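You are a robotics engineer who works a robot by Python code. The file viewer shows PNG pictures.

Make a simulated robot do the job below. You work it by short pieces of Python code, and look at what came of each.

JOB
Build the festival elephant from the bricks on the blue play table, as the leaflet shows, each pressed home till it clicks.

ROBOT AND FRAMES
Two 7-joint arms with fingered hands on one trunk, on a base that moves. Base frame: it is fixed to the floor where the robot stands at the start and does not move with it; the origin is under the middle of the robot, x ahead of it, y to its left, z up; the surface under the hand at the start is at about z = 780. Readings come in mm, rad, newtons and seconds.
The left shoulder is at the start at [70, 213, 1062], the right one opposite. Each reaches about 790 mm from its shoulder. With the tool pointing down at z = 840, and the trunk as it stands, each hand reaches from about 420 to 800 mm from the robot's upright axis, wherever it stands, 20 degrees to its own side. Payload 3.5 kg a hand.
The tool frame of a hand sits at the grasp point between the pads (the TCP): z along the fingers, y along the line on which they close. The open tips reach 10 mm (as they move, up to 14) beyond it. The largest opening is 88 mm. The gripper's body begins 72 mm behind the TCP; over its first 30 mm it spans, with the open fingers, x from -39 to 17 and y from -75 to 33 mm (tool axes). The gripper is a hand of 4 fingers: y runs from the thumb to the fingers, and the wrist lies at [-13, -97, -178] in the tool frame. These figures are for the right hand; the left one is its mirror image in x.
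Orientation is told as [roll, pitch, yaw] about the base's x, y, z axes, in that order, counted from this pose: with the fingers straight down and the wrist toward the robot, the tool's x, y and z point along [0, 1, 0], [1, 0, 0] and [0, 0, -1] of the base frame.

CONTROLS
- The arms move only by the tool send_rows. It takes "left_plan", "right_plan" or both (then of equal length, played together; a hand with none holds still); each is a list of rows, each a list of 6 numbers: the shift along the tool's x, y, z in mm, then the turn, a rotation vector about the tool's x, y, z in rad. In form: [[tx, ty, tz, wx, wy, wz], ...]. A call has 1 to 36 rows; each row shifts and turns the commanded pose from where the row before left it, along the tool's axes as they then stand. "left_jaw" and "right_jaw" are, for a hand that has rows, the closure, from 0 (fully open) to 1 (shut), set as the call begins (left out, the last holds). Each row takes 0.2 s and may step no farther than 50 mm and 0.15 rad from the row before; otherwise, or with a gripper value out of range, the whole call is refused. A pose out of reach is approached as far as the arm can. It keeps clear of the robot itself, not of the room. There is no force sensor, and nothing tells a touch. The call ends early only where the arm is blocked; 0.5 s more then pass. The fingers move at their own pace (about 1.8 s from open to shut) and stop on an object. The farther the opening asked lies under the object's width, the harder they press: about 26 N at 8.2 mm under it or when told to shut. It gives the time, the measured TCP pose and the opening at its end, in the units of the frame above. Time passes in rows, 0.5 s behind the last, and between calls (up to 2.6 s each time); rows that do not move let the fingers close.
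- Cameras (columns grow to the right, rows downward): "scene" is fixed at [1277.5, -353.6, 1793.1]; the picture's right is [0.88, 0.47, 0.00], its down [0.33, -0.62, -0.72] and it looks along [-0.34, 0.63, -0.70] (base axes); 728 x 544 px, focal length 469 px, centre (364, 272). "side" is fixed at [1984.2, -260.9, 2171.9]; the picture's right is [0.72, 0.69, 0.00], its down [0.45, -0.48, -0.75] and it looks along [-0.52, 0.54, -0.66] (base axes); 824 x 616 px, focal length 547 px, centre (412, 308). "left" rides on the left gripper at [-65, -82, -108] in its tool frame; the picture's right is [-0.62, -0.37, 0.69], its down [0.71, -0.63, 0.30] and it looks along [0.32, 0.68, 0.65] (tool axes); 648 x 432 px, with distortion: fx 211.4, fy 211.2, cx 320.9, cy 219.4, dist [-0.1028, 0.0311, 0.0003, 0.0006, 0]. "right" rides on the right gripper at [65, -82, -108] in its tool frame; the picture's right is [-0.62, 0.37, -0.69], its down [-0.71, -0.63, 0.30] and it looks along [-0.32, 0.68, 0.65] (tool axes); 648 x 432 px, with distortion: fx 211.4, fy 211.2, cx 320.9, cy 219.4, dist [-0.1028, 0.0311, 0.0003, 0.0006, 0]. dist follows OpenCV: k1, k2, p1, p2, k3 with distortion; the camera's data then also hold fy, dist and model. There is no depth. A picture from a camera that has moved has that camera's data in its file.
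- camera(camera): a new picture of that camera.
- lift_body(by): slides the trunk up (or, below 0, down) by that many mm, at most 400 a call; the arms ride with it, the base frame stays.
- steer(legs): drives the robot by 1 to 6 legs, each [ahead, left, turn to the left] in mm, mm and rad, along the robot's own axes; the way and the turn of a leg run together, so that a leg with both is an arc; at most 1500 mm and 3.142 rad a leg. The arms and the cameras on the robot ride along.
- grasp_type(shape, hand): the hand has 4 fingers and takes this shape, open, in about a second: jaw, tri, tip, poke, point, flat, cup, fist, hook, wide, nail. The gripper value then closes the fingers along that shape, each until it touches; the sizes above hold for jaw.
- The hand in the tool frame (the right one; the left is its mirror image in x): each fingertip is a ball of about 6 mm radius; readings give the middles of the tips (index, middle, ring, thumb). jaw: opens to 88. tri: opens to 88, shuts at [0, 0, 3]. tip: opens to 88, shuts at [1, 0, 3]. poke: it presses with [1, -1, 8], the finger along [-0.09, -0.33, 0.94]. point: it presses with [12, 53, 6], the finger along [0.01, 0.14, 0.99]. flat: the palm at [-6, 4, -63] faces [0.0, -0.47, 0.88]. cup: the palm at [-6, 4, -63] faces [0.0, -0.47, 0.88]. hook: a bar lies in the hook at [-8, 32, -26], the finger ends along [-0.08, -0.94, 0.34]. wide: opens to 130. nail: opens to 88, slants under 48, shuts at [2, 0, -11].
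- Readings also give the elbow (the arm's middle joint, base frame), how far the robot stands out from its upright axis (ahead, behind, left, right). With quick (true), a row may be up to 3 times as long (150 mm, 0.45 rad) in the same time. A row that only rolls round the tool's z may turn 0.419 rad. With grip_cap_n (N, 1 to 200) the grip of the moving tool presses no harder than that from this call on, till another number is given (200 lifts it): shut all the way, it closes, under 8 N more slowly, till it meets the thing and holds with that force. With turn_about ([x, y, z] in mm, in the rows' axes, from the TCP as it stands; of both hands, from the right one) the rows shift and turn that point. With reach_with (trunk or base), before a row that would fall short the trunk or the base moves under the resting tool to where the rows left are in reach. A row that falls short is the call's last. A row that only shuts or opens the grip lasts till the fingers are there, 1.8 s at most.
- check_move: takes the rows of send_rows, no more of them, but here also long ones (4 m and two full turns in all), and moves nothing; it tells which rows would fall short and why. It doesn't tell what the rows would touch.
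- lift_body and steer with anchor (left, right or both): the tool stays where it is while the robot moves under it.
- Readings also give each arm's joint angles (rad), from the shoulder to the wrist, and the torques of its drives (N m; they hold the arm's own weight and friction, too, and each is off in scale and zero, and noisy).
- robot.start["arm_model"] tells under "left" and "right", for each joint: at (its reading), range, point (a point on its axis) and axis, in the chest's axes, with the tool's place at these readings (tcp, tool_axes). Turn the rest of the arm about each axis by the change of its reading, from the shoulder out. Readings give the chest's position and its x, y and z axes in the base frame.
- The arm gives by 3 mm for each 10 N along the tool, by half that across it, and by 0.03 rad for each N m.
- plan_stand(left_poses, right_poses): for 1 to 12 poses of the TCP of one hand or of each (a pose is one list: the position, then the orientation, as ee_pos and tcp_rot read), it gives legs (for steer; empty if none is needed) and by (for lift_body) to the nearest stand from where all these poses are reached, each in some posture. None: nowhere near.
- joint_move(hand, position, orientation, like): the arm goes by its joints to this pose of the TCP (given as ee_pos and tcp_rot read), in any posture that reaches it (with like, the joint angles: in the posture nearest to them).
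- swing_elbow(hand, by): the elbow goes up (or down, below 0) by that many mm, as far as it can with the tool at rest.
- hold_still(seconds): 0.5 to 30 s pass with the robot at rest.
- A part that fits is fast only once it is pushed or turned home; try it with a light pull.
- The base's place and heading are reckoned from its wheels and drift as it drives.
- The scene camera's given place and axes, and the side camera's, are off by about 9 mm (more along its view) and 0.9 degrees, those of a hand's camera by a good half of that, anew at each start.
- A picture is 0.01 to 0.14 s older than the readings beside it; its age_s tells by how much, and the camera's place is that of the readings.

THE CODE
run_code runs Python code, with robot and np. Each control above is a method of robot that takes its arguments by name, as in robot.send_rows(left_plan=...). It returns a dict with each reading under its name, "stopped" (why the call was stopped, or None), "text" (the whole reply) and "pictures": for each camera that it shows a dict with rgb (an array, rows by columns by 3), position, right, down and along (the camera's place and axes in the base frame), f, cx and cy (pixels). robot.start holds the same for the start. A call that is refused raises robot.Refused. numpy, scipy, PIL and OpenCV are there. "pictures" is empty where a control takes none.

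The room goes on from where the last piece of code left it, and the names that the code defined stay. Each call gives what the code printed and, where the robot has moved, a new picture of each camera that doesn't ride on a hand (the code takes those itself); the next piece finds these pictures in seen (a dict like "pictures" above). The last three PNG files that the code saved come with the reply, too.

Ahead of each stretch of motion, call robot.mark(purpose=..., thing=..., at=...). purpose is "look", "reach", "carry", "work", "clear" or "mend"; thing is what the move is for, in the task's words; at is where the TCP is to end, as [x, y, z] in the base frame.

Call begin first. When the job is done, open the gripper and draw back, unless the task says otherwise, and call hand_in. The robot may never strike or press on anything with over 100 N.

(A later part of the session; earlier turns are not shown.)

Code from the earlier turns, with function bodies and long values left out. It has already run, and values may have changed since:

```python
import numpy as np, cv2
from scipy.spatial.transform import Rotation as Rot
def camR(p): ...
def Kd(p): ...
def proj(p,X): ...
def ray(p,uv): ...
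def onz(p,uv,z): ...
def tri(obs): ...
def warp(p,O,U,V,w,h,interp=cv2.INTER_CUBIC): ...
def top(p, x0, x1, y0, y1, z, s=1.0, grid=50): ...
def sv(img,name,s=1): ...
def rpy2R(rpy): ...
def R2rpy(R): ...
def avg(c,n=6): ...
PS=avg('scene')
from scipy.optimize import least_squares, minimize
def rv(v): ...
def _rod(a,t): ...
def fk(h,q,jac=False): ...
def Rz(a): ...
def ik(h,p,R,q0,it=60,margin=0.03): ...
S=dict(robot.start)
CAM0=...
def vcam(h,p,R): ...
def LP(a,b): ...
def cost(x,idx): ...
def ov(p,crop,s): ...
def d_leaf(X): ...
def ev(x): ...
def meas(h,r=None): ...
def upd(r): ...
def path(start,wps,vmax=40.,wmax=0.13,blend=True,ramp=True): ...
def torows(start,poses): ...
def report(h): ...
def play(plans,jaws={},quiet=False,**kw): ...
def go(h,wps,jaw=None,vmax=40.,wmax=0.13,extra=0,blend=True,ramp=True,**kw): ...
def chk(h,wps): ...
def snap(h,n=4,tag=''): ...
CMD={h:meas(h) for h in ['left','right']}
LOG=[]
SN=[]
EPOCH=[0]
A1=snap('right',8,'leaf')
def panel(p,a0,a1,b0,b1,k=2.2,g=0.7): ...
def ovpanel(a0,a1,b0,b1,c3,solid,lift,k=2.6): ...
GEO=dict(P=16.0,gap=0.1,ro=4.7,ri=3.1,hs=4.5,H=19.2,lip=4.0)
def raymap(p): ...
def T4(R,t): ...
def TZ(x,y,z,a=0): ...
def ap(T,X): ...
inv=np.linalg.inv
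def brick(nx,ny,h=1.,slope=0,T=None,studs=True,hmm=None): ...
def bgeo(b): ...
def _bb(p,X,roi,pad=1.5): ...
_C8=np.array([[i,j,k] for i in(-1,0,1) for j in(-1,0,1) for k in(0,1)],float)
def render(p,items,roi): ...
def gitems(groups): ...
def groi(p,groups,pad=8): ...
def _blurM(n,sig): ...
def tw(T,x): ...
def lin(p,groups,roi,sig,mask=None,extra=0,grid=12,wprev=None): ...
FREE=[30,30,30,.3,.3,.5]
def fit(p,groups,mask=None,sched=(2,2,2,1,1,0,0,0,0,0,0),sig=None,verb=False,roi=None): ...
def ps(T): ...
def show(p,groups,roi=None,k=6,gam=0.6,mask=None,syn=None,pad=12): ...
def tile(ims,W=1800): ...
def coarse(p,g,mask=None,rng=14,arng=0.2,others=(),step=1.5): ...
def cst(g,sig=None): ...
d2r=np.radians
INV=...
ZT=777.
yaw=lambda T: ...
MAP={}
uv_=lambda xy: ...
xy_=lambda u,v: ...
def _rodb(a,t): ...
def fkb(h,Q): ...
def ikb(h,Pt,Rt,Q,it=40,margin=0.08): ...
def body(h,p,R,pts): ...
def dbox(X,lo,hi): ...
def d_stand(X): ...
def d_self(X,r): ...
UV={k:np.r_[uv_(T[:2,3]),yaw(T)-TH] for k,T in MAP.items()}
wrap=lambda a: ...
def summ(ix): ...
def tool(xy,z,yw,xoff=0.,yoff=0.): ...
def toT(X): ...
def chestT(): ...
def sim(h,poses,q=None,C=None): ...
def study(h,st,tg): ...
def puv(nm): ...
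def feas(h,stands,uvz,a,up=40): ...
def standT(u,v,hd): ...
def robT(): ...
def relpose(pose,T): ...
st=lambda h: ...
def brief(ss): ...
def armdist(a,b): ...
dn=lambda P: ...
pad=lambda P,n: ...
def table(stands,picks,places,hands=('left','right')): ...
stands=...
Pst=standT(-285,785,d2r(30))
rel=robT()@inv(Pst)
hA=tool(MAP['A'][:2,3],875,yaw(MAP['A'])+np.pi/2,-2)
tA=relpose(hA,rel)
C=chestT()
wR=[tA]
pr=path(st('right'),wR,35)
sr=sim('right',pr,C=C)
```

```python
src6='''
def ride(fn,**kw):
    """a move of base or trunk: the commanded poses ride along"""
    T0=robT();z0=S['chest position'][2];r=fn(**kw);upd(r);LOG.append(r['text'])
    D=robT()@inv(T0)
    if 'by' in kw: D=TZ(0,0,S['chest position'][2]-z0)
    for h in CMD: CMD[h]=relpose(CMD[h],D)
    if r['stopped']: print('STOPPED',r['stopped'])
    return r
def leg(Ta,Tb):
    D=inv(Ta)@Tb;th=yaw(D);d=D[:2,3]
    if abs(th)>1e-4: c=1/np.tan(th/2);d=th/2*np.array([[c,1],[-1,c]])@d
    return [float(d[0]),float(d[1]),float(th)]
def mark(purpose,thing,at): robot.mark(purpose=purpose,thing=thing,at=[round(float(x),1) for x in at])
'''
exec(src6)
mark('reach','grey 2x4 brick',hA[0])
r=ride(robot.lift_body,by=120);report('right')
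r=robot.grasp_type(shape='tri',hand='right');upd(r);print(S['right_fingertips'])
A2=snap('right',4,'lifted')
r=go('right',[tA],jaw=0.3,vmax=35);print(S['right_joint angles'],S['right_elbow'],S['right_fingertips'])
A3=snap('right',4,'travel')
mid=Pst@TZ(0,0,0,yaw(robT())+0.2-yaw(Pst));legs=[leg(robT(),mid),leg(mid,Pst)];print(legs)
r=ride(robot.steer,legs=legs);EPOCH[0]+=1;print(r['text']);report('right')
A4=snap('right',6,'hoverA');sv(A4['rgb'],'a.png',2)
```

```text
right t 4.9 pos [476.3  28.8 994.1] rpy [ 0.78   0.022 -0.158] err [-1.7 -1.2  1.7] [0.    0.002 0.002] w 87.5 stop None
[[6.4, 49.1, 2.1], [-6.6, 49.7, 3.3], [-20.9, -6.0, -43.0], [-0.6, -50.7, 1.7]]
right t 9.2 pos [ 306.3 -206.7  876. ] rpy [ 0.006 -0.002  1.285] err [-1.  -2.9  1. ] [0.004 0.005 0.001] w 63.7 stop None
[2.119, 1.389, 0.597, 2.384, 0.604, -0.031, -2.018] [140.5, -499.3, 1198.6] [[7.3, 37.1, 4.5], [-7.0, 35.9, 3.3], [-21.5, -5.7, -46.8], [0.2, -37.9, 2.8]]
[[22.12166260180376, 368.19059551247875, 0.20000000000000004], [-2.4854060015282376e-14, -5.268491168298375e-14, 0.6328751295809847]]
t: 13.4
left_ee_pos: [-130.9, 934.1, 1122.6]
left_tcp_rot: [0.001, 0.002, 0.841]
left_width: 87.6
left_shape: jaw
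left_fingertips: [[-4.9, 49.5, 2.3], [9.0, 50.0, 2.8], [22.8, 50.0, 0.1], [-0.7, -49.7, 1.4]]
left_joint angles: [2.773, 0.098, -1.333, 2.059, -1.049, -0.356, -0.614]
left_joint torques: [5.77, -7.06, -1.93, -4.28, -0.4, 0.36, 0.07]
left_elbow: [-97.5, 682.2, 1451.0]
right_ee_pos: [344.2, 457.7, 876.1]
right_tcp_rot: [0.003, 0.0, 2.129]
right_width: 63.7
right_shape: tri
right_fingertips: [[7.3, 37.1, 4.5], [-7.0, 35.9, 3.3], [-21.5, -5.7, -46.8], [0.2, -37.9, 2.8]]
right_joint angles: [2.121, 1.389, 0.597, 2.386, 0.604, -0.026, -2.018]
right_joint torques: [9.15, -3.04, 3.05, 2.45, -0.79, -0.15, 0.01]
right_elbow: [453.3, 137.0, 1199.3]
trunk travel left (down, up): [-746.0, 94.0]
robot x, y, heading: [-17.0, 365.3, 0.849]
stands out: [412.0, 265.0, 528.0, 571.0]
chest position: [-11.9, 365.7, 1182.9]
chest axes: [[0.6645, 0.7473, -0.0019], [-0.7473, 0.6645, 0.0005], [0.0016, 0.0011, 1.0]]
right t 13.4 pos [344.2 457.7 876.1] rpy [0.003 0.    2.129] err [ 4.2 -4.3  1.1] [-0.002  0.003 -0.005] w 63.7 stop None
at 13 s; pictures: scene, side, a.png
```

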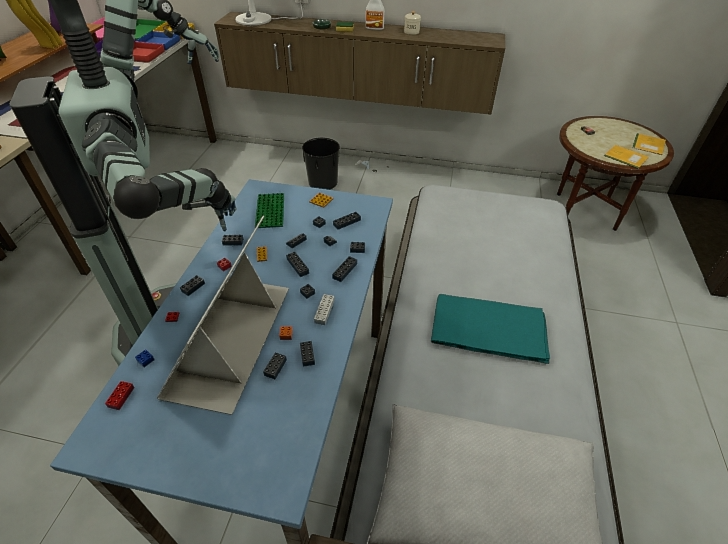

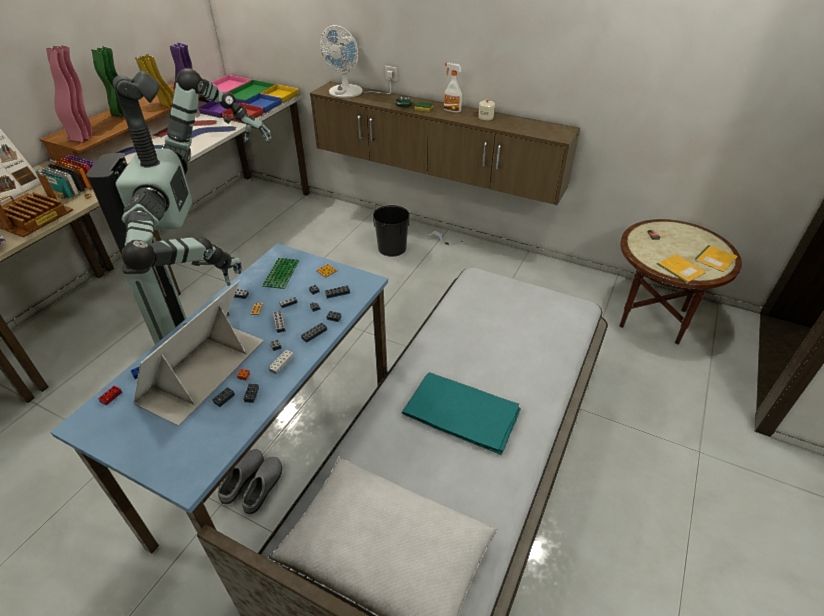

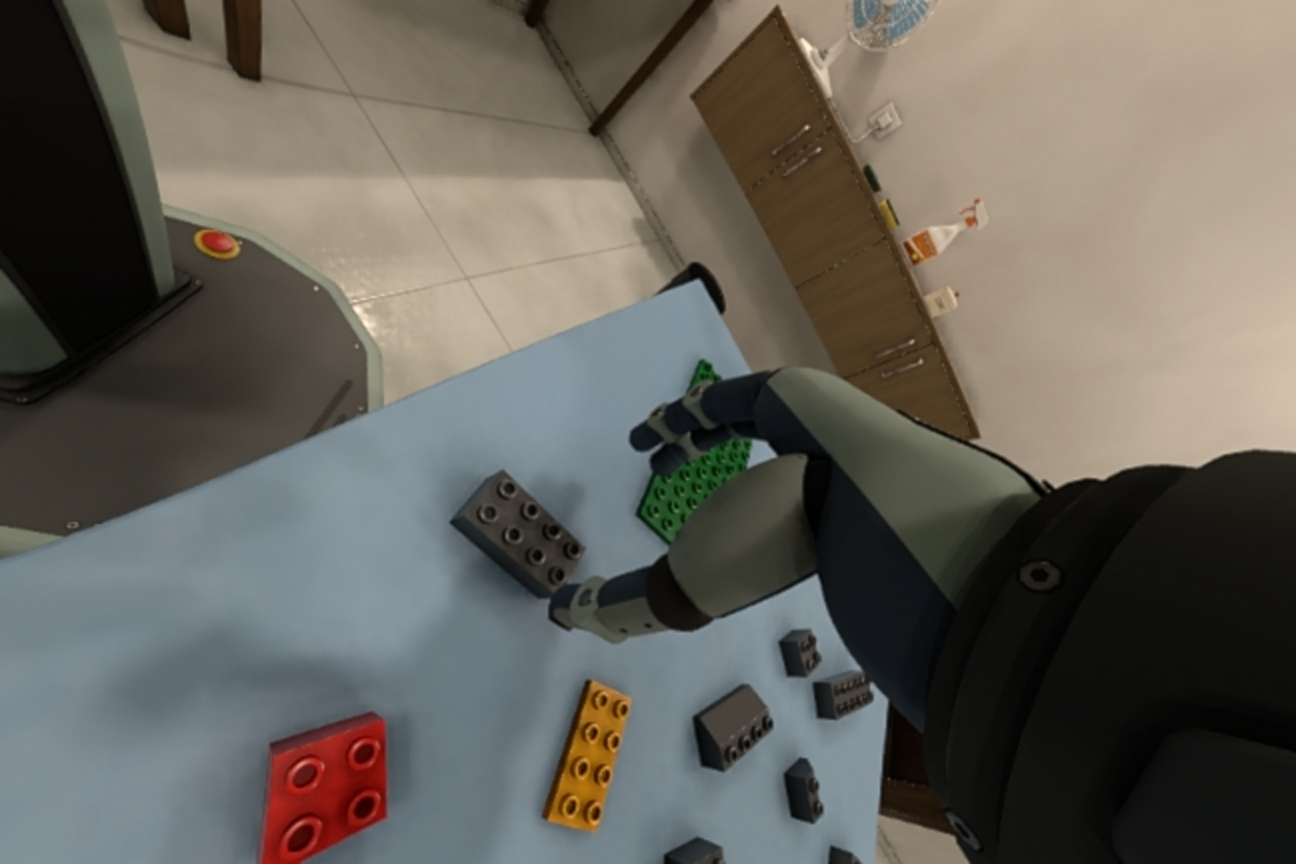

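```python
src7='''
def camT(p): return T4(Rot.from_matrix(camR(p).T).as_matrix(),p['position'])
MOUNT0={h:T4(CAM0[h][1].T,CAM0[h][0]) for h in CAM0}
CAL=dict(m=np.zeros(6),zt=ZT)
def mountT(m=None):
    m=CAL['m'] if m is None else m;T=MOUNT0['right'].copy();return tw(T,m)
def tcpT(p):
    """tool pose of a picture: from the camera's given place"""
    return camT(p)@inv(MOUNT0['right'])
def withcam(p,T):
    q=dict(p);q['position']=T[:3,3].copy();q['right'],q['down'],q['along']=T[:3,:3].T.copy();return q
def cal(p): return withcam(p,tcpT(p)@mountT())
def hmask(p):
    m=np.zeros((432,648),np.uint8)
    cv2.fillPoly(m,[(np.array([(735,375),(780,362),(830,368),(900,405),(1050,475),(1100,462),(1296,445),(1296,864),(940,864),(918,730),(850,660),(812,580),(760,605),(700,635),(655,615),(645,575),(670,535),(715,480),(755,455)])/2).astype(np.int32)],1)
    c=withcam(p,mountT());tips=np.array(p['S']['right_fingertips']);uv=proj(c,tips);d=np.linalg.norm(tips-c['position'],axis=1)
    I=lambda a:tuple(int(round(x)) for x in a)
    r=6.8*211/d*1.1
    for k in range(4):
        if k==2 and tips[2][2]<-20: continue
        cv2.circle(m,I(uv[k]),int(round(r[k]+0.5)),1,-1)
    mid=(uv[3]+[335,296])/2+[-4,6]
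    cv2.line(m,I(uv[3]+[3,0]),I(mid),1,27);cv2.line(m,I(mid),(340,296),1,34)
    for k,b in[(0,(372,198)),(1,(378,208))]+([(2,(385,222))] if tips[2][2]>-20 else []):
        mid=uv[k]*0.55+np.array(b)*.45+[-2,-3];cv2.line(m,I(uv[k]),I(mid),1,18);cv2.line(m,I(mid),b,1,24)
    return m
def vis_ok(p,T,b,mask):
    a,c,h=bgeo(b)[:3];uv=proj(p,ap(T,_C8*[a,c,h]));ins=(uv[:,0]>2)&(uv[:,0]<645)&(uv[:,1]>2)&(uv[:,1]<429)
    u=np.clip(uv,0,[647,431]).astype(int);return (ins&(mask[u[:,1],u[:,0]]==0)).mean()
OB=[]
def observe(p,nm,T0=None,do_coarse=True,rng=12,store=True,others=()):
    q=cal(p);mk=hmask(p);g=dict(b=[INV[nm][0]],T=(MAP[nm] if T0 is None else T0).copy(),sd=[30,30,4,.01,.01,.5])
    if do_coarse: coarse(q,g,mk,rng=rng,arng=0.08)
    i=fit(q,[g],mk,sched=(1.5,1.5,1,0,0,0,0,0,0))
    o=dict(pic=p['id'],nm=nm,Tc=inv(camT(q))@g['T'],Rq=camT(q)[:3,:3],H=g['H'],g=g['g'],rms=i['rms'],G=g,q=q,mk=mk)
    if store: OB.append(o)
    print(p['id'],nm,ps(g['T']),'rms %.1f last %.2f'%(i['rms'],i['last']));return o
def calib(verb=True):
    pics=sorted({o['pic'] for o in OB});nms=sorted({o['nm'] for o in OB});eps=sorted({SN[i]['epoch'] for i in pics})
    n1=7;n2=n1+3*len(nms);n3=n2+3*(len(eps)-1)
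    x0=np.r_[CAL['m'],CAL['zt'],np.concatenate([np.r_[MAP[n][:2,3],yaw(MAP[n])] for n in nms]),np.zeros(3*(len(eps)-1)+6*len(pics))]
    for o in OB:
        if 'Lw' not in o:
            Hh=o['H']+np.diag([1e-4]*3+[1]*3);o['dx']=np.linalg.solve(Hh+np.diag([0,0,0.02,3e3,3e3,0]),o['g'])
            pos=o['Rq']@o['Tc'][:3,3];d=np.linalg.norm(pos);v=pos/d;Cs=np.zeros((6,6))
            Cs[:3,:3]=(0.12*d/211)**2*np.eye(3)+(0.005*d)**2*np.outer(v,v);Cs[3:,3:]=np.diag([.012,.012,.003])**2
            o['Lw']=np.linalg.cholesky(inv(inv(Hh)+Cs)).T
    TP={i:tcpT(SN[i]) for i in pics}
    def res(x):
        Mt=mountT(x[:6]);r=[x[:3]/4,x[3:6]/.007,[(x[6]-780)/10]];Cm={}
        E={eps[0]:np.eye(4)}
        for k,e in enumerate(eps[1:]):
            v=x[n2+3*k:n2+3*k+3];E[e]=TZ(v[0]+400,v[1]+450,0,v[2])@TZ(-400,-450,0);r.append(v/[30,30,.05])
        for k,i in enumerate(pics):
            v=x[n3+6*k:n3+6*k+6];Cm[i]=E[SN[i]['epoch']]@tw(TP[i],v)@Mt;r.append(v/([.3]*3+[.001]*3))
        for o in OB:
            k=nms.index(o['nm']);v=x[n1+3*k:n1+3*k+3];Tp=inv(Cm[o['pic']])@TZ(v[0],v[1],x[6],v[2])
            e=np.r_[o['Rq']@(Tp[:3,3]-o['Tc'][:3,3]),o['Rq']@Rot.from_matrix(Tp[:3,:3]@o['Tc'][:3,:3].T).as_rotvec()]-o['dx'];o['e']=o['Lw']@e;r.append(o['e'])
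        res.E=E;return np.concatenate(r)
    sol=least_squares(res,x0,loss='soft_l1',f_scale=2,x_scale='jac',max_nfev=25);x=sol.x;res(x);C=inv(sol.jac.T@sol.jac);sd=np.sqrt(np.diag(C))
    CAL['m']=x[:6];CAL['zt']=x[6];CAL['E']=res.E
    if verb:
        print('mount',x[:3].round(2),x[3:6].round(4),'sd',sd[:3].round(2),sd[3:6].round(4),'zt %.2f +- %.2f'%(x[6],sd[6]))
        print('chi',[(o['pic'],o['nm'],round(float(np.linalg.norm(o['e'])),1)) for o in OB]);print('epochs',x[n2:n3].round(3))
        print('picnoise',np.abs(x[n3:].reshape(-1,6)).max(0).round(4))
    return {n:TZ(*x[n1+3*k:n1+3*k+2],x[6],x[n1+3*k+2]) for k,n in enumerate(nms)}
def showobs(os_,k=4): return tile([show(o['q'],[o['G']],k=k,pad=6,mask=o['mk'])[0] for o in os_])
'''
open('/workdir/c.py','w').write(src7);exec(src7)
for p in [SN[1],A1,A2,A3,A4]:
    mk=hmask(p);c=[nm for nm in MAP if vis_ok(p,MAP[nm],INV[nm][0],mk)>0.7 and np.linalg.norm(MAP[nm][:3,3]-p['position'])<480 and not(p['epoch']==0 and UV[nm][0]>150)];print(p['id'],c)
    for nm in c: observe(p,nm)
sv(showobs(OB,3),'a.png')
im=A4['rgb'].copy();im[hmask(A4)>0]//=2;sv(im[150:400,200:500],'b.png',3)
est=calib()
```

```text
1 ['B', 'blue', 'redpl']
1 B (377.08 245.69 775.74) yaw 84.37 pitch -0.42 roll -0.05 rms 6.1 last 0.04
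1 blue (457.84 -7.75 771.51) yaw -9.18 pitch -0.00 roll 0.54 rms 3.0 last 0.07
1 redpl (409.35 131.55 775.40) yaw 32.73 pitch 0.12 roll 0.01 rms 4.3 last 0.03
2 ['B', 'blue', 'redpl']
2 B (379.02 250.25 776.48) yaw 84.21 pitch -1.23 roll -0.38 rms 5.1 last 0.01
2 blue (459.46 -6.53 775.44) yaw -9.92 pitch -0.27 roll 0.16 rms 4.1 last 0.01
2 redpl (411.67 134.09 775.97) yaw 32.71 pitch -0.84 roll 0.07 rms 7.0 last 0.01
4 ['B', 'blue', 'red24', 'redpl']
4 B (380.13 250.78 773.04) yaw 84.45 pitch -1.18 roll -0.80 rms 5.3 last 0.01
4 blue (460.94 -6.22 774.15) yaw -9.38 pitch -0.25 roll 0.14 rms 4.9 last 0.03
4 red24 (492.51 -111.92 773.41) yaw 106.12 pitch -0.00 roll 0.07 rms 4.1 last 0.08
4 redpl (412.86 133.90 774.63) yaw 32.89 pitch -0.20 roll -0.08 rms 6.0 last 0.02
5 []
6 ['A', 'J', 'K', 'L', 'red22', 'yel24']
6 A (339.70 468.31 773.43) yaw 31.99 pitch 0.15 roll 0.07 rms 5.0 last 0.01
6 J (532.60 697.17 769.97) yaw -9.05 pitch 0.33 roll -0.43 rms 5.0 last 0.24
6 K (619.44 621.22 771.41) yaw -41.46 pitch -0.05 roll 0.07 rms 15.9 last 0.40
6 L (520.38 580.29 770.08) yaw 166.89 pitch -1.13 roll -0.57 rms 4.6 last 0.02
6 red22 (396.16 365.33 773.68) yaw -14.57 pitch 0.18 roll -0.60 rms 5.5 last 0.01
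6 yel24 (459.53 468.19 774.53) yaw 131.13 pitch -0.34 roll 0.28 rms 7.2 last 0.01
mount [-0.31  0.86 -5.91] [-0.0013 -0.0095  0.0096] sd [1.26 3.98 1.16] [0.002  0.0022 0.0035] zt 779.40 +- 1.22
chi [(1, 'B', 1.0), (1, 'blue', 1.5), (1, 'redpl', 0.6), (2, 'B', 2.1), (2, 'blue', 1.3), (2, 'redpl', 1.2), (4, 'B', 2.6), (4, 'blue', 1.0), (4, 'red24', 1.2), (4, 'redpl', 1.1), (6, 'A', 0.8), (6, 'J', 0.4), (6, 'K', 0.7), (6, 'L', 2.1), (6, 'red22', 0.7), (6, 'yel24', 2.4)]
epochs [-0.008 -0.006 -0.   ]
picnoise [0.174  0.2956 0.324  0.0012 0.0007 0.0005]
at 13 s; pictures: a.png, b.png
```

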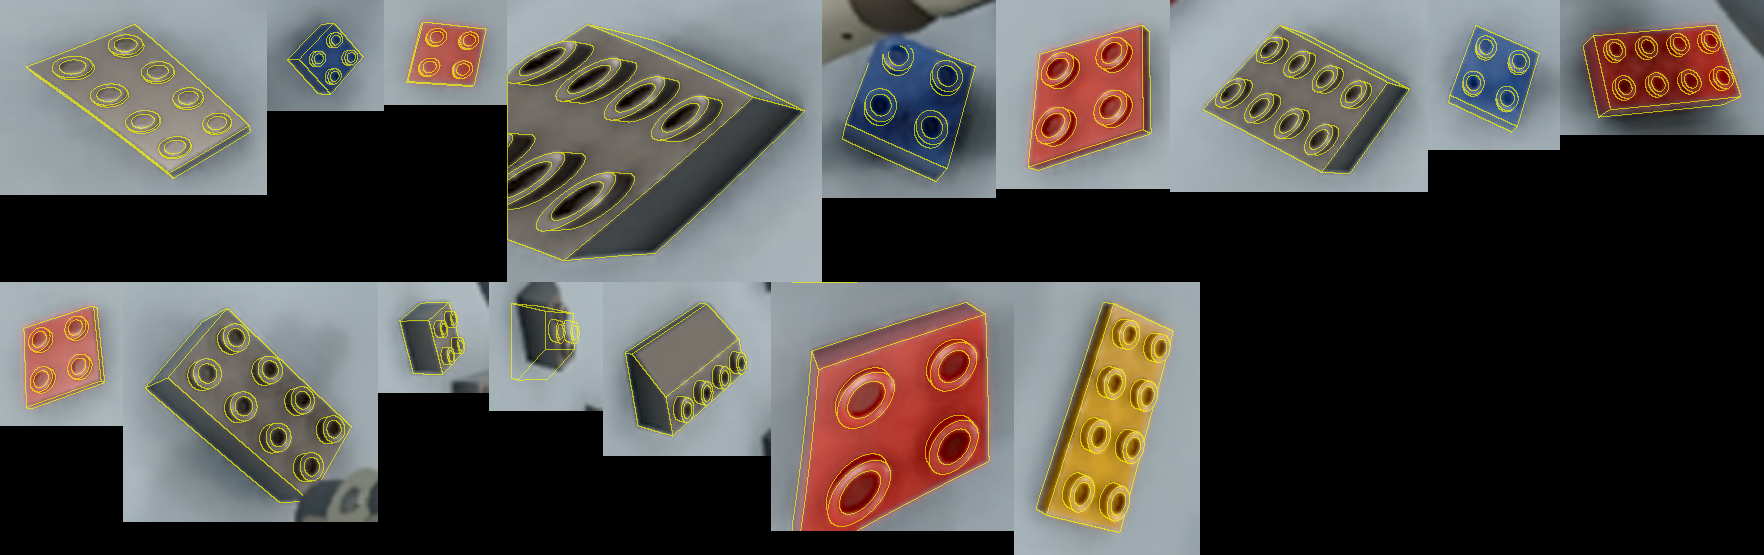

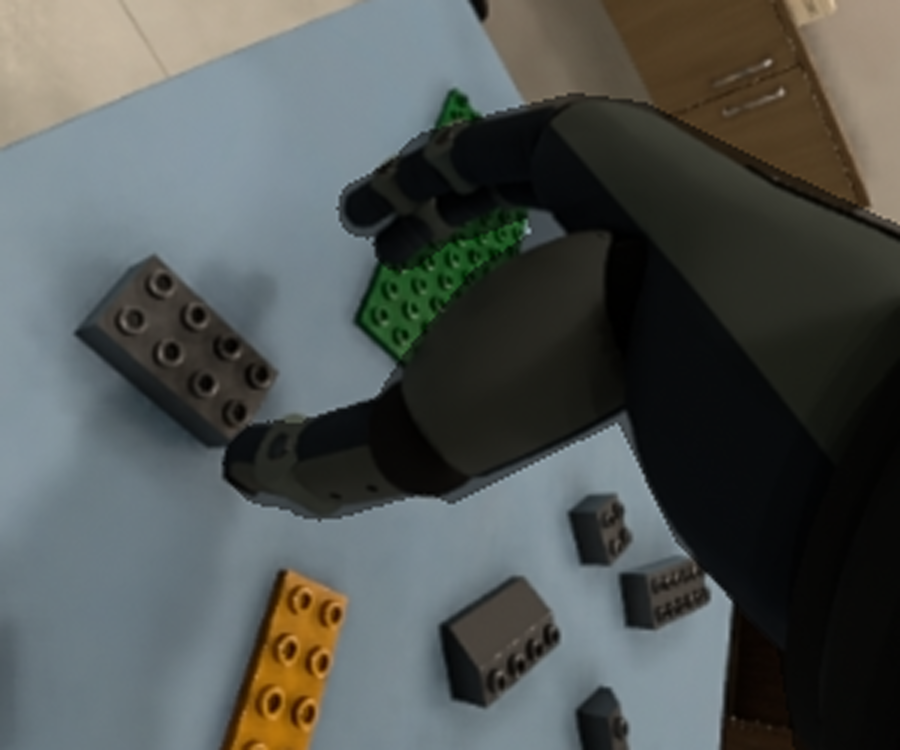

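```python
OB[:]=[o for o in OB if o['nm']!='K']
def tipview(p,m=None,k=9,idx=(0,1,3),w=26):
    c=withcam(p,mountT(m));ims=[]
    for j in idx:
        t=np.array(p['S']['right_fingertips'][j]);u=proj(c,t);x0,y0=int(u[0])-w,int(u[1])-w
        im=(255*(cv2.resize(p['rgb'][y0:y0+2*w,x0:x0+2*w],None,fx=k,fy=k,interpolation=cv2.INTER_CUBIC)/255)**.6).astype(np.uint8)
        v=t-c['position'];v/=np.linalg.norm(v);a=np.cross(v,[0,0,1]);a/=np.linalg.norm(a);b=np.cross(v,a)
        th=np.linspace(0,6.283,50);uv=(proj(c,t+6*(np.cos(th)[:,None]*a+np.sin(th)[:,None]*b))-[x0,y0]+.5)*k
        cv2.polylines(im,[uv.astype(np.int32)],True,(255,255,0),1);ims.append(im)
    return ims
ims=tipview(SN[1],idx=(0,3),k=8)+tipview(A4,idx=(0,3),k=8)
ims+=[(255*(cv2.resize(A4['rgb'][370:420,380:425],None,fx=8,fy=8,interpolation=cv2.INTER_CUBIC)/255)**.6).astype(np.uint8),(255*(cv2.resize(A4['rgb'][335:392,340:395],None,fx=7,fy=7,interpolation=cv2.INTER_CUBIC)/255)**.6).astype(np.uint8)]
sv(tile(ims),'a.png')
```

```text
at 13 s; pictures: a.png
```

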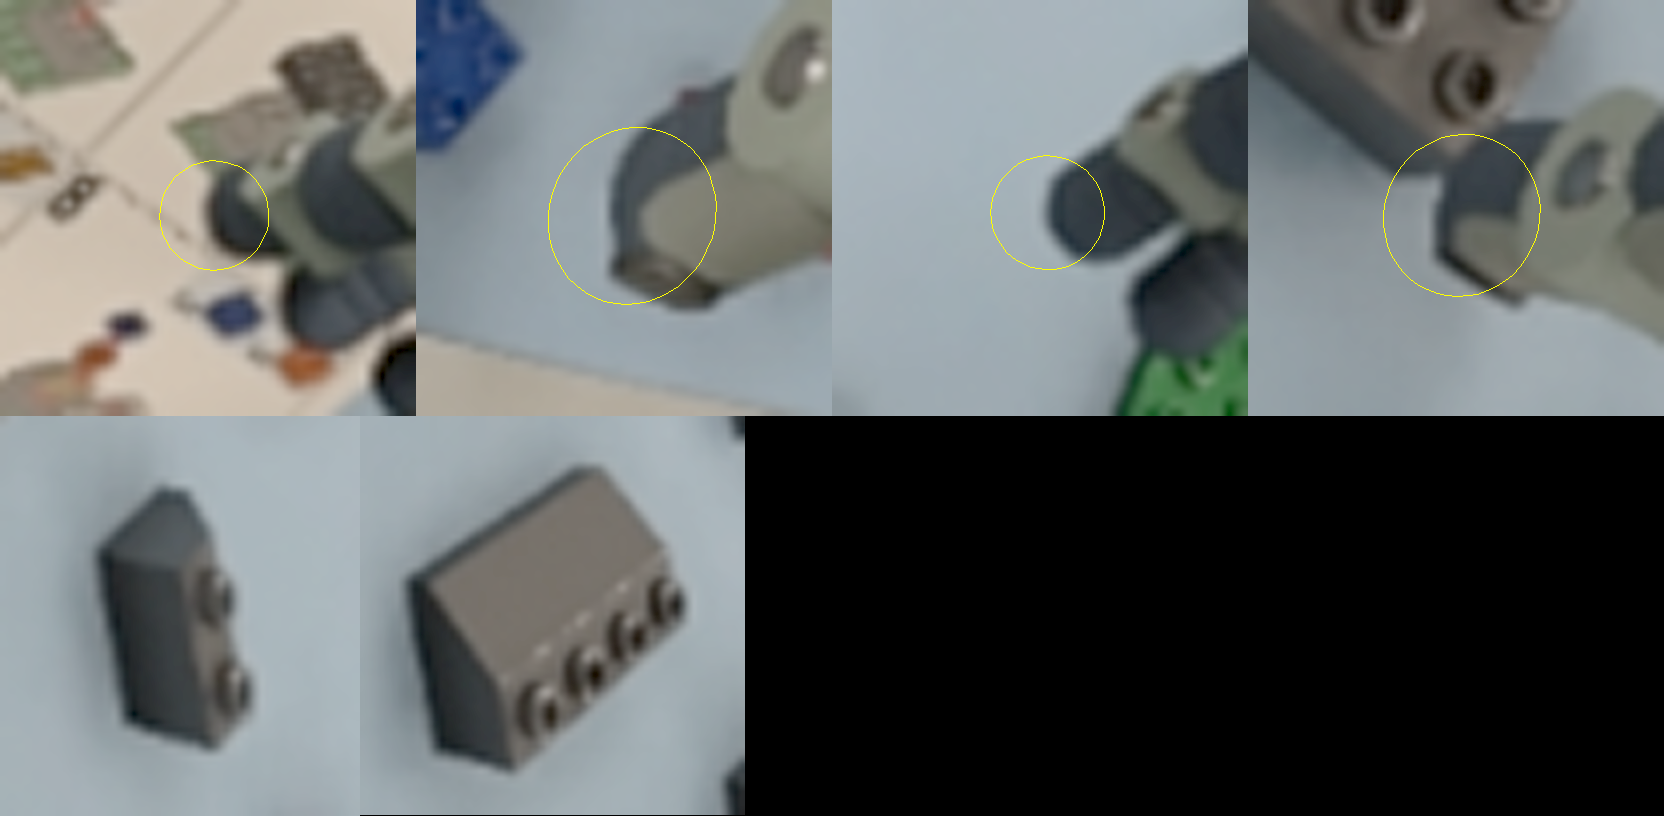

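```python
def sync(h='right'): CMD[h]=meas(h)
g=dict(b=[INV['K'][0]],T=TZ(612,630,779,d2r(-20)))
for a in (25,70,115):
    g=dict(b=[INV['K'][0]],T=TZ(608,626,779.4,d2r(a)));c=coarse(cal(A4),g,hmask(A4),rng=15,arng=0.4);i=fit(cal(A4),[g],hmask(A4));print(a,round(c[0],2),ps(g['T']),i['rms'])
print({k:ps(v) for k,v in est.items() if k in('A','red22','yel24','L','J')})
TA=est['A'];sync()
gA=tool(TA[:2,3],794,yaw(TA)+np.pi/2,-1)
mark('reach','grey 2x4 brick',gA[0])
r=go('right',[(gA[0]+[0,0,35],gA[1]),gA],jaw=0.36,vmax=22)
A5=snap('right',6,'aroundA');print(S['right_fingertips'],S['right_joint angles'])
o=observe(A5,'A',TA,False)
for nm in['red22','yel24','L','J']: 
    if vis_ok(cal(A5),est[nm],INV[nm][0],hmask(A5))>0.7: observe(A5,nm,est[nm],False)
est=calib()
sv(tile(list(show(o['q'],[o['G']],k=6,pad=40,mask=o['mk']))),'a.png')
print('A in tool',ps(inv(tcpT(A5))@est['A']))
```

```text
25 0.18 (622.83 636.46 779.40) yaw 72.75 pitch -0.00 roll 0.00 4.782409043877247
70 0.32 (622.84 636.47 779.40) yaw 72.76 pitch -0.00 roll 0.00 4.785376146507404
115 0.18 (616.42 625.72 779.40) yaw 140.36 pitch -0.00 roll 0.00 13.732459028049863
{'A': '(342.20 470.70 779.40) yaw 31.45 pitch 0.00 roll 0.00', 'J': '(537.17 697.25 779.40) yaw -9.58 pitch 0.00 roll 0.00', 'L': '(523.25 579.87 779.40) yaw 166.34 pitch 0.00 roll 0.00', 'red22': '(397.83 366.91 779.40) yaw -15.13 pitch 0.00 roll 0.00', 'yel24': '(463.55 470.50 779.40) yaw 130.59 pitch 0.00 roll 0.00'}
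right t 15.6 pos [339.7 470.3 794.2] rpy [-5.000e-03  2.000e-03  2.122e+00] err [-1.6  0.1  0.2] [ 0.001 -0.005  0.002] w 55.5 stop None
[[7.1, 33.9, 3.9], [-7.7, 34.7, 2.8], [-20.5, -5.6, -45.9], [0.0, -35.2, 1.8]] [1.754, 1.148, 0.553, 2.199, 0.209, 0.079, -2.14]
7 A (344.45 471.14 779.95) yaw 29.96 pitch 1.86 roll -0.84 rms 2.5 last 0.70
7 L (522.54 579.01 781.89) yaw 166.11 pitch -0.80 roll -0.43 rms 5.7 last 0.04
mount [ 0.39  0.12 -5.8 ] [-0.0013 -0.0098  0.0108] sd [1.16 3.94 1.14] [0.0019 0.0019 0.0035] zt 780.06 +- 1.17
chi [(1, 'B', 1.1), (1, 'blue', 1.7), (1, 'redpl', 0.5), (2, 'B', 2.2), (2, 'blue', 1.4), (2, 'redpl', 1.4), (4, 'B', 2.7), (4, 'blue', 1.1), (4, 'red24', 1.3), (4, 'redpl', 1.2), (6, 'A', 1.4), (6, 'J', 0.3), (6, 'L', 2.6), (6, 'red22', 0.4), (6, 'yel24', 2.1), (7, 'A', 5.5), (7, 'L', 2.6)]
epochs [ 0.171 -5.551 -0.   ]
picnoise [0.5485 0.3002 0.3484 0.0012 0.0009 0.0006]
A in tool (0.50 -8.01 14.39) yaw -179.97 pitch -0.25 roll -179.95
at 16 s; pictures: scene, side
```

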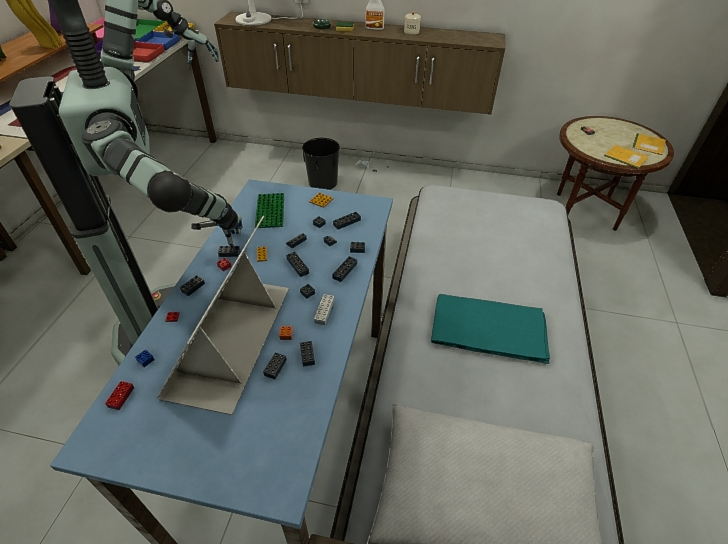

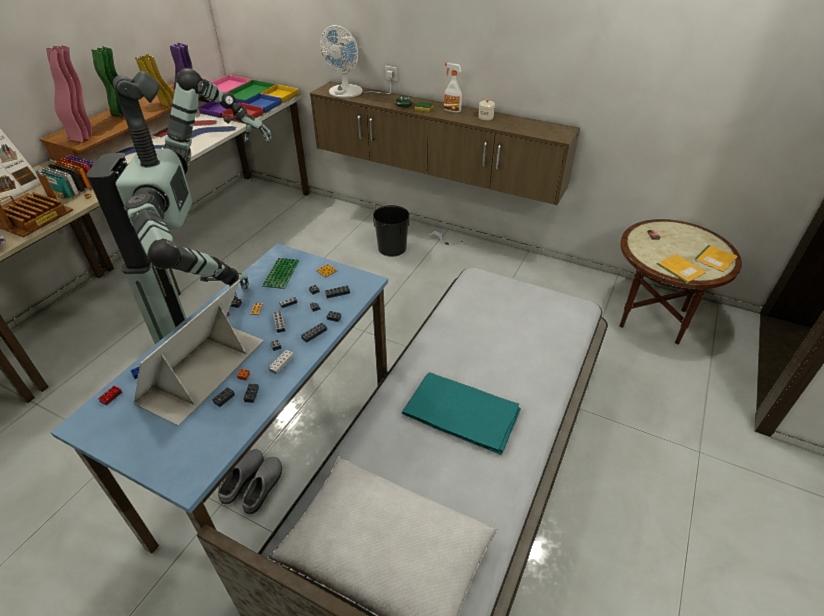

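```python
sv(A5['rgb'],'d1.png',2)
PS2=avg('scene',4);PD2=avg('side',4)
gm=lambda a,k:(255*(cv2.resize(a,None,fx=k,fy=k,interpolation=cv2.INTER_CUBIC)/255)**.6).astype(np.uint8)
sv(tile([gm(PS['rgb'][200:290,180:280],6),gm(PS2['rgb'][200:290,180:280],6),gm(PD2['rgb'][250:330,200:290],6)]),'d2.png')
print(LOG[-1])
```

```text
t: 15.6
left_ee_pos: [-131.0, 934.4, 1122.4]
left_tcp_rot: [0.001, 0.002, 0.841]
left_width: 87.6
left_shape: jaw
left_fingertips: [[-4.9, 49.5, 2.3], [9.0, 50.0, 2.8], [22.8, 50.0, 0.1], [-0.7, -49.7, 1.4]]
left_joint angles: [2.775, 0.098, -1.333, 2.059, -1.049, -0.356, -0.614]
left_joint torques: [5.96, -6.53, -1.87, -4.51, -0.42, 0.39, 0.05]
left_elbow: [-96.8, 681.5, 1452.2]
right_ee_pos: [339.7, 470.3, 794.2]
right_tcp_rot: [-0.005, 0.002, 2.122]
right_width: 55.5
right_shape: tri
right_fingertips: [[7.1, 33.9, 3.9], [-7.7, 34.7, 2.8], [-20.5, -5.6, -45.9], [0.0, -35.2, 1.8]]
right_joint angles: [1.754, 1.148, 0.553, 2.199, 0.209, 0.079, -2.14]
right_joint torques: [10.92, -1.47, 2.64, 2.86, -0.78, -0.18, 0.11]
right_elbow: [480.2, 203.9, 1185.7]
right joints allow a turn about the tool's z of: [2.094, -1.92]
trunk travel left (down, up): [-746.0, 94.0]
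robot x, y, heading: [-16.9, 365.3, 0.847]
stands out: [412.0, 265.0, 529.0, 552.0]
chest position: [-12.0, 366.1, 1182.9]
chest axes: [[0.6648, 0.747, -0.002], [-0.747, 0.6648, 0.0001], [0.0014, 0.0015, 1.0]]
at 16 s; pictures: d1.png, d2.png
```

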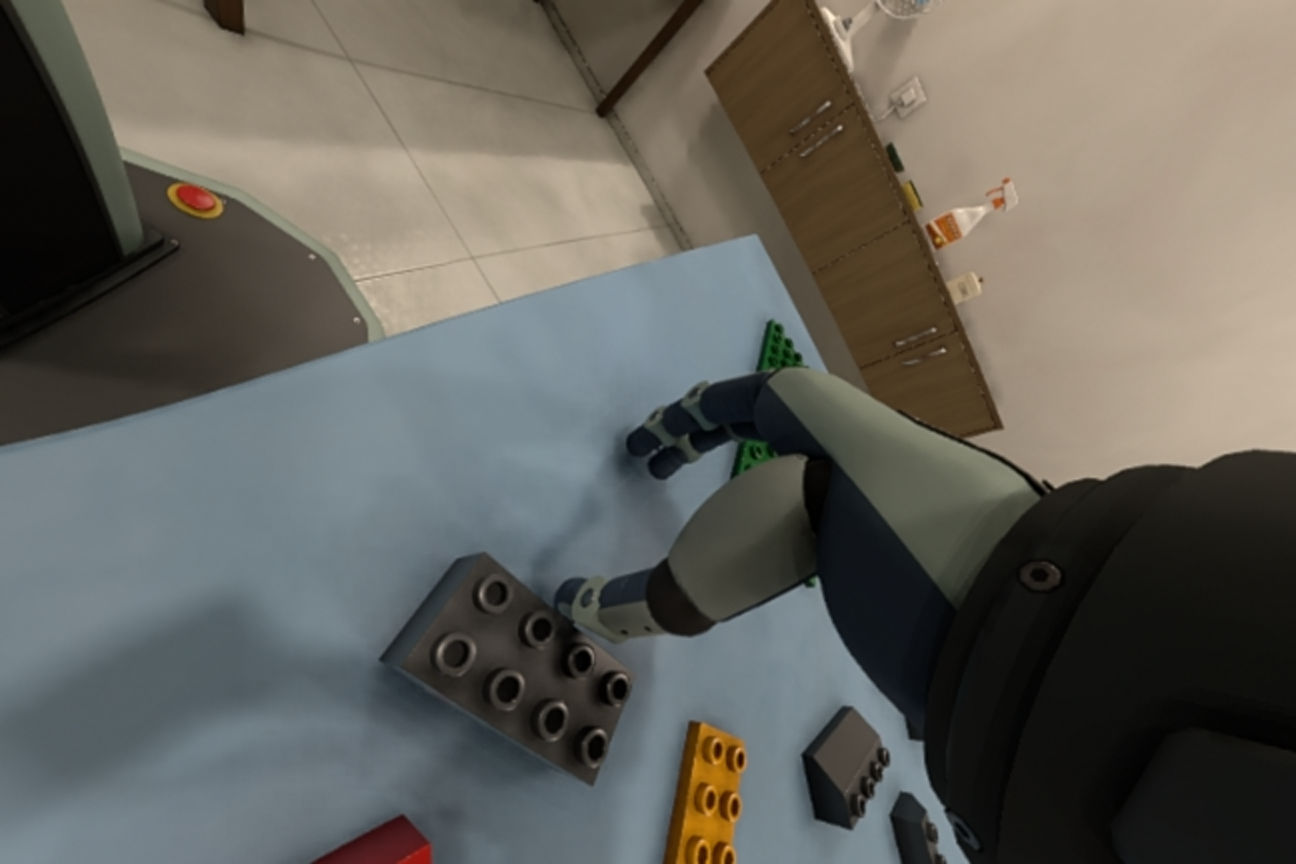

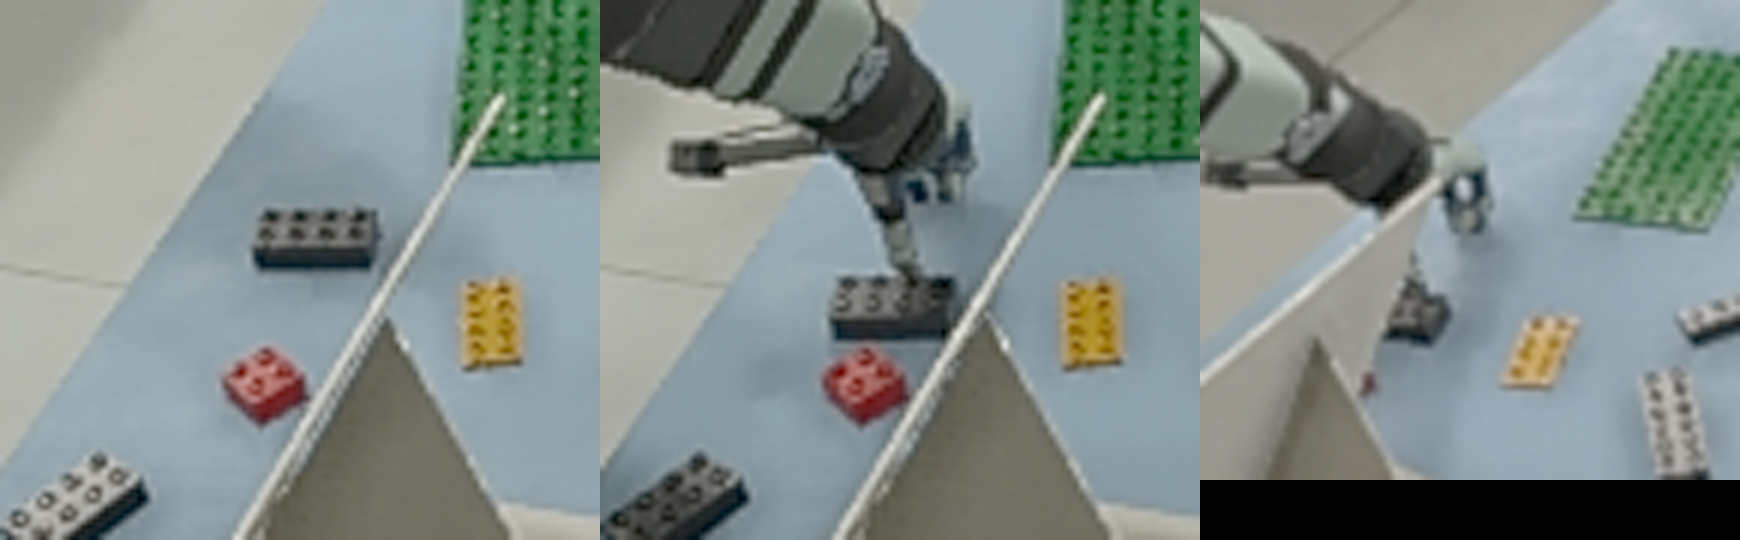

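```python
st0=meas('right',A4['S']);pp=path(st0,[(gA[0]+[0,0,35],gA[1]),gA],22)
for (p,R),row in zip(pp,torows(st0,pp)): print(p.round(1),R2rpy(R).round(3),np.round(row,3))
OB[:]=[o for o in OB if not(o['pic']==7)]
est=calib(False)
Tg=tcpT(A5)@TZ(3,-60,0);g=dict(b=[INV['A'][0]],T=TZ(Tg[0,3],Tg[1,3],CAL['zt'],d2r(31)),sd=[30,30,4,.01,.01,.5])
c=coarse(cal(A5),g,hmask(A5),rng=15);i=fit(cal(A5),[g],hmask(A5));print(c,ps(g['T']),i['rms']);print('in tool',ps(inv(tcpT(A5))@g['T']),'was',ps(inv(tcpT(A5))@est['A']))
sv(tile(list(show(cal(A5),[g],k=5,pad=20))),'d3.png')
```

```text
[343.7 459.9 867.7] [2.000e-03 0.000e+00 2.127e+00] [-7.730e-01  2.160e+00  8.406e+00 -0.000e+00 -1.000e-03  2.000e-03]
[342.7 464.4 850.9] [1.000e-03 0.000e+00 2.124e+00] [-1.5310e+00  4.3220e+00  1.6813e+01 -0.0000e+00 -1.0000e-03  3.0000e-03]
[341.7 468.5 834. ] [0.    0.    2.121] [-1.3920e+00  4.0160e+00  1.6895e+01 -0.0000e+00 -1.0000e-03  3.0000e-03]
[341.3 470.2 816.7] [0.   0.   2.12] [-5.4700e-01  1.6080e+00  1.7323e+01 -0.0000e+00 -0.0000e+00  1.0000e-03]
[341.3 470.2 799.2] [0.   0.   2.12] [-3.0000e-03  8.0000e-03  1.7427e+01  0.0000e+00  0.0000e+00  0.0000e+00]
[341.3 470.2 794. ] [0.   0.   2.12] [0.    0.    5.228 0.    0.    0.   ]
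(np.float32(0.31109217), np.float64(2.7755575615628914e-17), array([3. , 4.5, 0. ])) (369.55 421.55 782.19) yaw 31.25 pitch -0.42 roll -0.12 6.135692498844588
in tool (0.08 -58.10 12.31) yaw -179.92 pitch 0.17 roll 179.93 was (-2.11 -1.90 15.05) yaw 179.88 pitch -0.25 roll -179.95
at 16 s; pictures: d3.png
```

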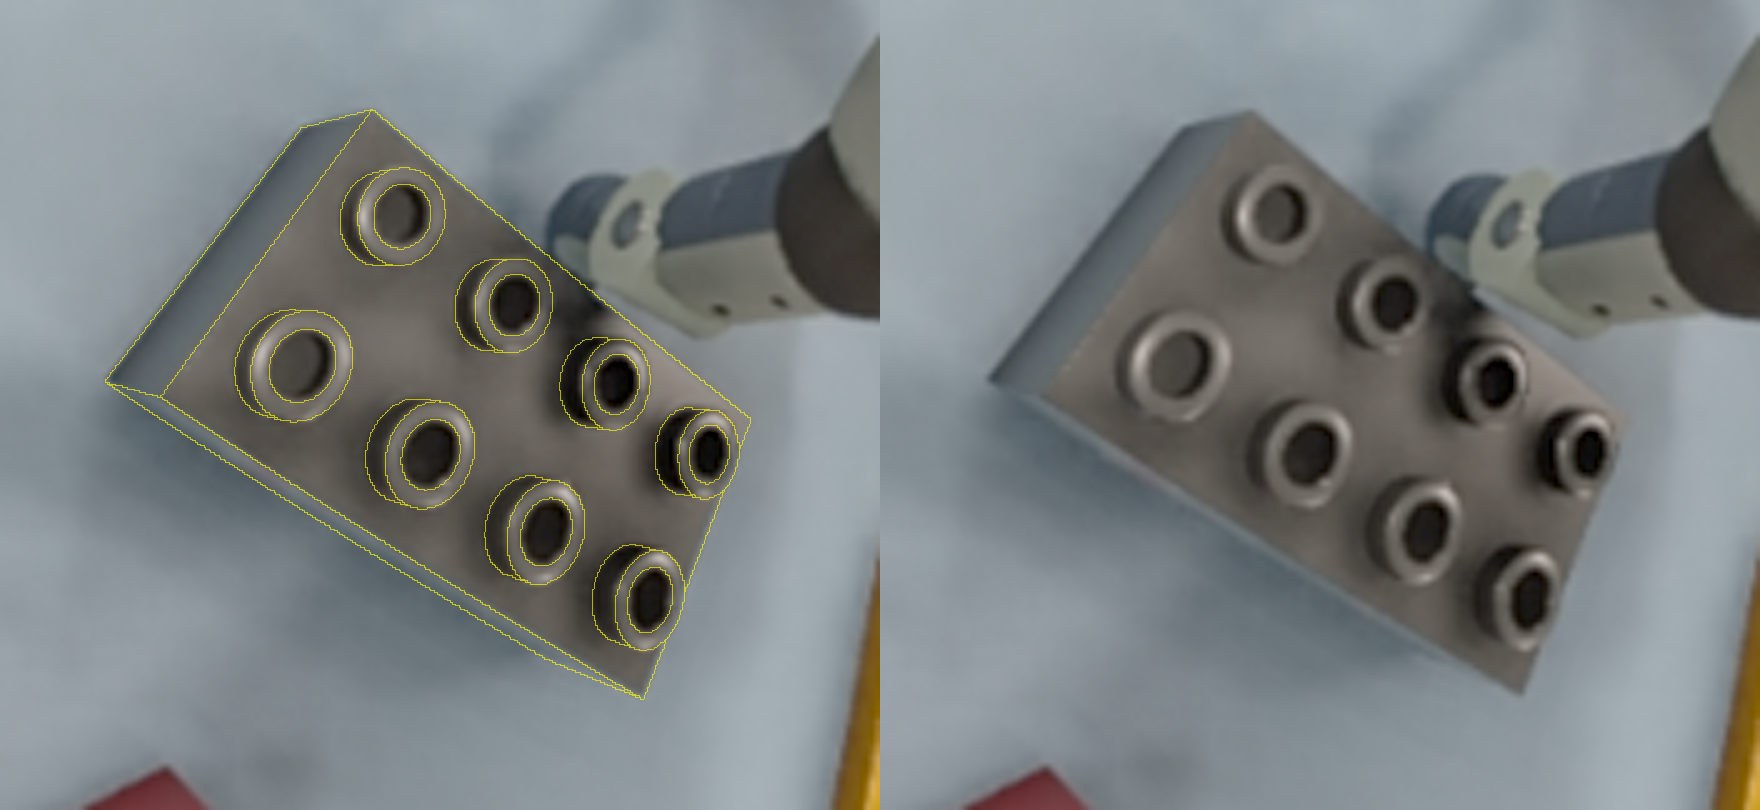

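```python
src7=src7.replace("n1=7;","n1=8;").replace("x0=np.r_[CAL['m'],CAL['zt'],","x0=np.r_[CAL['m'],CAL['zt'],GEO['P'],")
src7=src7.replace("[(x[6]-780)/10]]","[(x[6]-780)/10,(x[7]-16)/CAL.get('sdP',1)]]").replace("o['Rq']@(Tp[:3,3]-o['Tc'][:3,3])","o['Rq']@(Tp[:3,3]*o['P']/x[7]-o['Tc'][:3,3])")
src7=src7.replace("o=dict(pic=p['id'],","o=dict(P=GEO['P'],pic=p['id'],").replace("print('chi'","print('P %.3f +- %.3f'%(x[7],sd[7]));print('chi'").replace("CAL=dict(m=np.zeros(6),zt=ZT)","")
src7=src7.replace("OB=[]\n","")
open('/workdir/c.py','w').write(src7);exec(src7)
for o in OB: o['P']=16.
INV['A2']=INV['A'];MAP['A2']=g['T'].copy();MAP['K']=TZ(618,620,ZT,d2r(72.7))
observe(A5,'A2',g['T'],False);observe(A5,'L',est['L'],False);observe(A5,'yel24',est['yel24'],False);observe(A4,'K',TZ(622.8,636.5,779.4,d2r(72.7)),False);observe(A5,'K',TZ(622.8,636.5,779.4,d2r(72.7)),False)
est=calib()
sv(tile(tipview(SN[1],idx=(0,3),k=8)+tipview(A4,idx=(0,3),k=8)),'d4.png')
```

```text
7 A2 (369.55 421.56 782.19) yaw 31.25 pitch -0.42 roll -0.11 rms 6.1 last 0.01
7 L (522.53 579.00 781.87) yaw 166.10 pitch -0.80 roll -0.42 rms 5.7 last 0.00
7 yel24 (461.71 468.96 783.09) yaw 130.26 pitch 0.06 roll 0.04 rms 6.4 last 0.01
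6 K (623.36 637.02 779.00) yaw 72.84 pitch -0.15 roll 0.09 rms 4.6 last 0.03
7 K (623.97 637.84 781.08) yaw 73.34 pitch -0.70 roll 0.16 rms 5.0 last 0.02
mount [ 0.36  0.95 -3.64] [-0.0024 -0.0097  0.0138] sd [1.03 3.96 1.14] [0.0018 0.0016 0.0036] zt 781.80 +- 1.18
P 15.728 +- 0.053
chi [(1, 'B', 1.7), (1, 'blue', 1.1), (1, 'redpl', 1.2), (2, 'B', 1.3), (2, 'blue', 1.0), (2, 'redpl', 0.7), (4, 'B', 1.7), (4, 'blue', 1.0), (4, 'red24', 1.0), (4, 'redpl', 0.4), (6, 'A', 0.7), (6, 'J', 0.6), (6, 'L', 2.5), (6, 'red22', 0.3), (6, 'yel24', 2.0), (7, 'A2', 0.7), (7, 'L', 1.6), (7, 'yel24', 1.9), (6, 'K', 1.3), (7, 'K', 1.8)]
epochs [-0.002 -0.002 -0.   ]
picnoise [0.1788 0.2374 0.0841 0.0007 0.0005 0.0007]
at 16 s; pictures: d4.png
```

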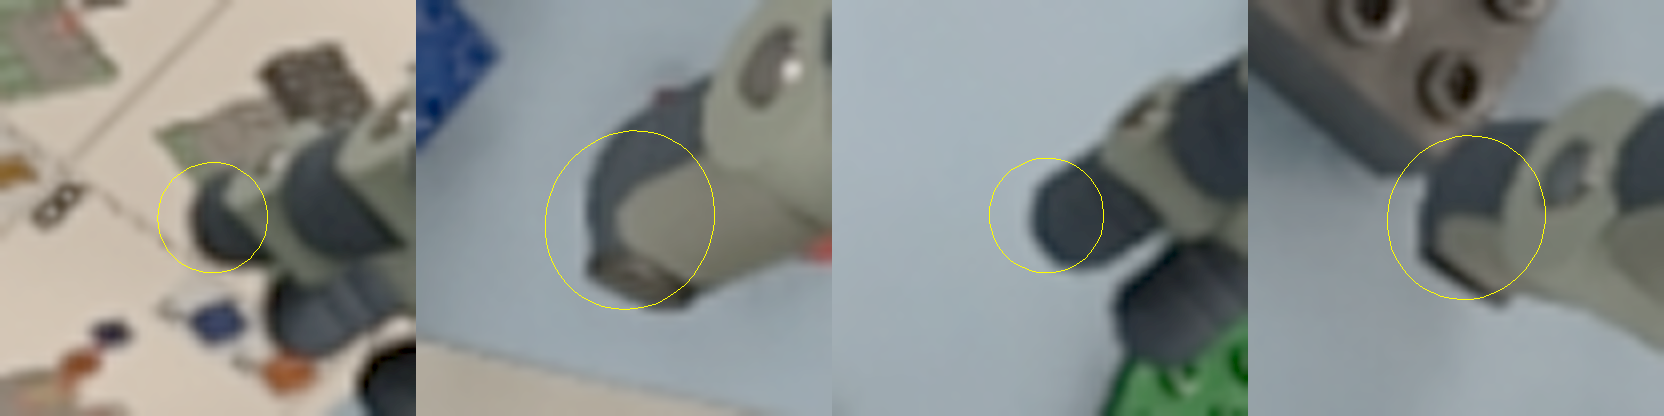

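```python
oa=[o for o in OB if (o['pic'],o['nm']) in[(7,'A2'),(7,'yel24'),(6,'red22'),(2,'B')]]
def cst2(o):
    g=dict(o['G']);g['sd']=FREE;i=fit(o['q'],[g],o['mk'],sched=(0,0,0));return i['rob']*i['n']
for k,vs in [('gap',[0.0,0.15,0.3,0.45]),('hs',[4.0,4.3,4.6]),('ro',[4.55,4.7,4.85]),('ri',[3.0,3.2,3.4]),('H',[18.9,19.2,19.5])]:
    res=np.array([[GEO.update({k:v}) or cst2(o) for o in oa] for v in vs]);t=res.sum(1);c=np.polyfit(vs,t,2);best=float(np.clip(-c[1]/2/c[0],vs[0],vs[-1]));GEO[k]=best
    print(k,res.T.round().tolist(),round(best,2))
Tr=inv(est['A2'])@est['red22'];print(ap(Tr,[[a*15.6,b*15.6,0] for a in(-1,1) for b in(-1,1)]).round(1))
```

```text
gap [[2327.0, 2275.0, 2286.0, 2379.0], [2223.0, 2063.0, 1985.0, 1974.0], [3874.0, 3793.0, 3744.0, 3789.0], [1933.0, 1885.0, 1848.0, 1838.0]] 0.31
hs [[2282.0, 2322.0, 2546.0], [2003.0, 1982.0, 1980.0], [3790.0, 3754.0, 3815.0], [1880.0, 1844.0, 1924.0]] 4.19
ro [[2299.0, 2287.0, 2444.0], [2029.0, 1986.0, 2044.0], [3710.0, 3743.0, 3999.0], [1872.0, 1850.0, 1879.0]] 4.64
ri [[2239.0, 2320.0, 2503.0], [1994.0, 2038.0, 2215.0], [3619.0, 3890.0, 4411.0], [1800.0, 1896.0, 1971.0]] 3.0
H [[2203.0, 2239.0, 2384.0], [1998.0, 1994.0, 1997.0], [3641.0, 3619.0, 3637.0], [1767.0, 1800.0, 1835.0]] 18.97
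[[-26.7 -59.8   0. ]
 [ -4.1 -38.3   0. ]
 [ -5.2 -82.4   0. ]
 [ 17.4 -60.9   0. ]]
at 16 s; pictures: none, as the robot has not moved
```

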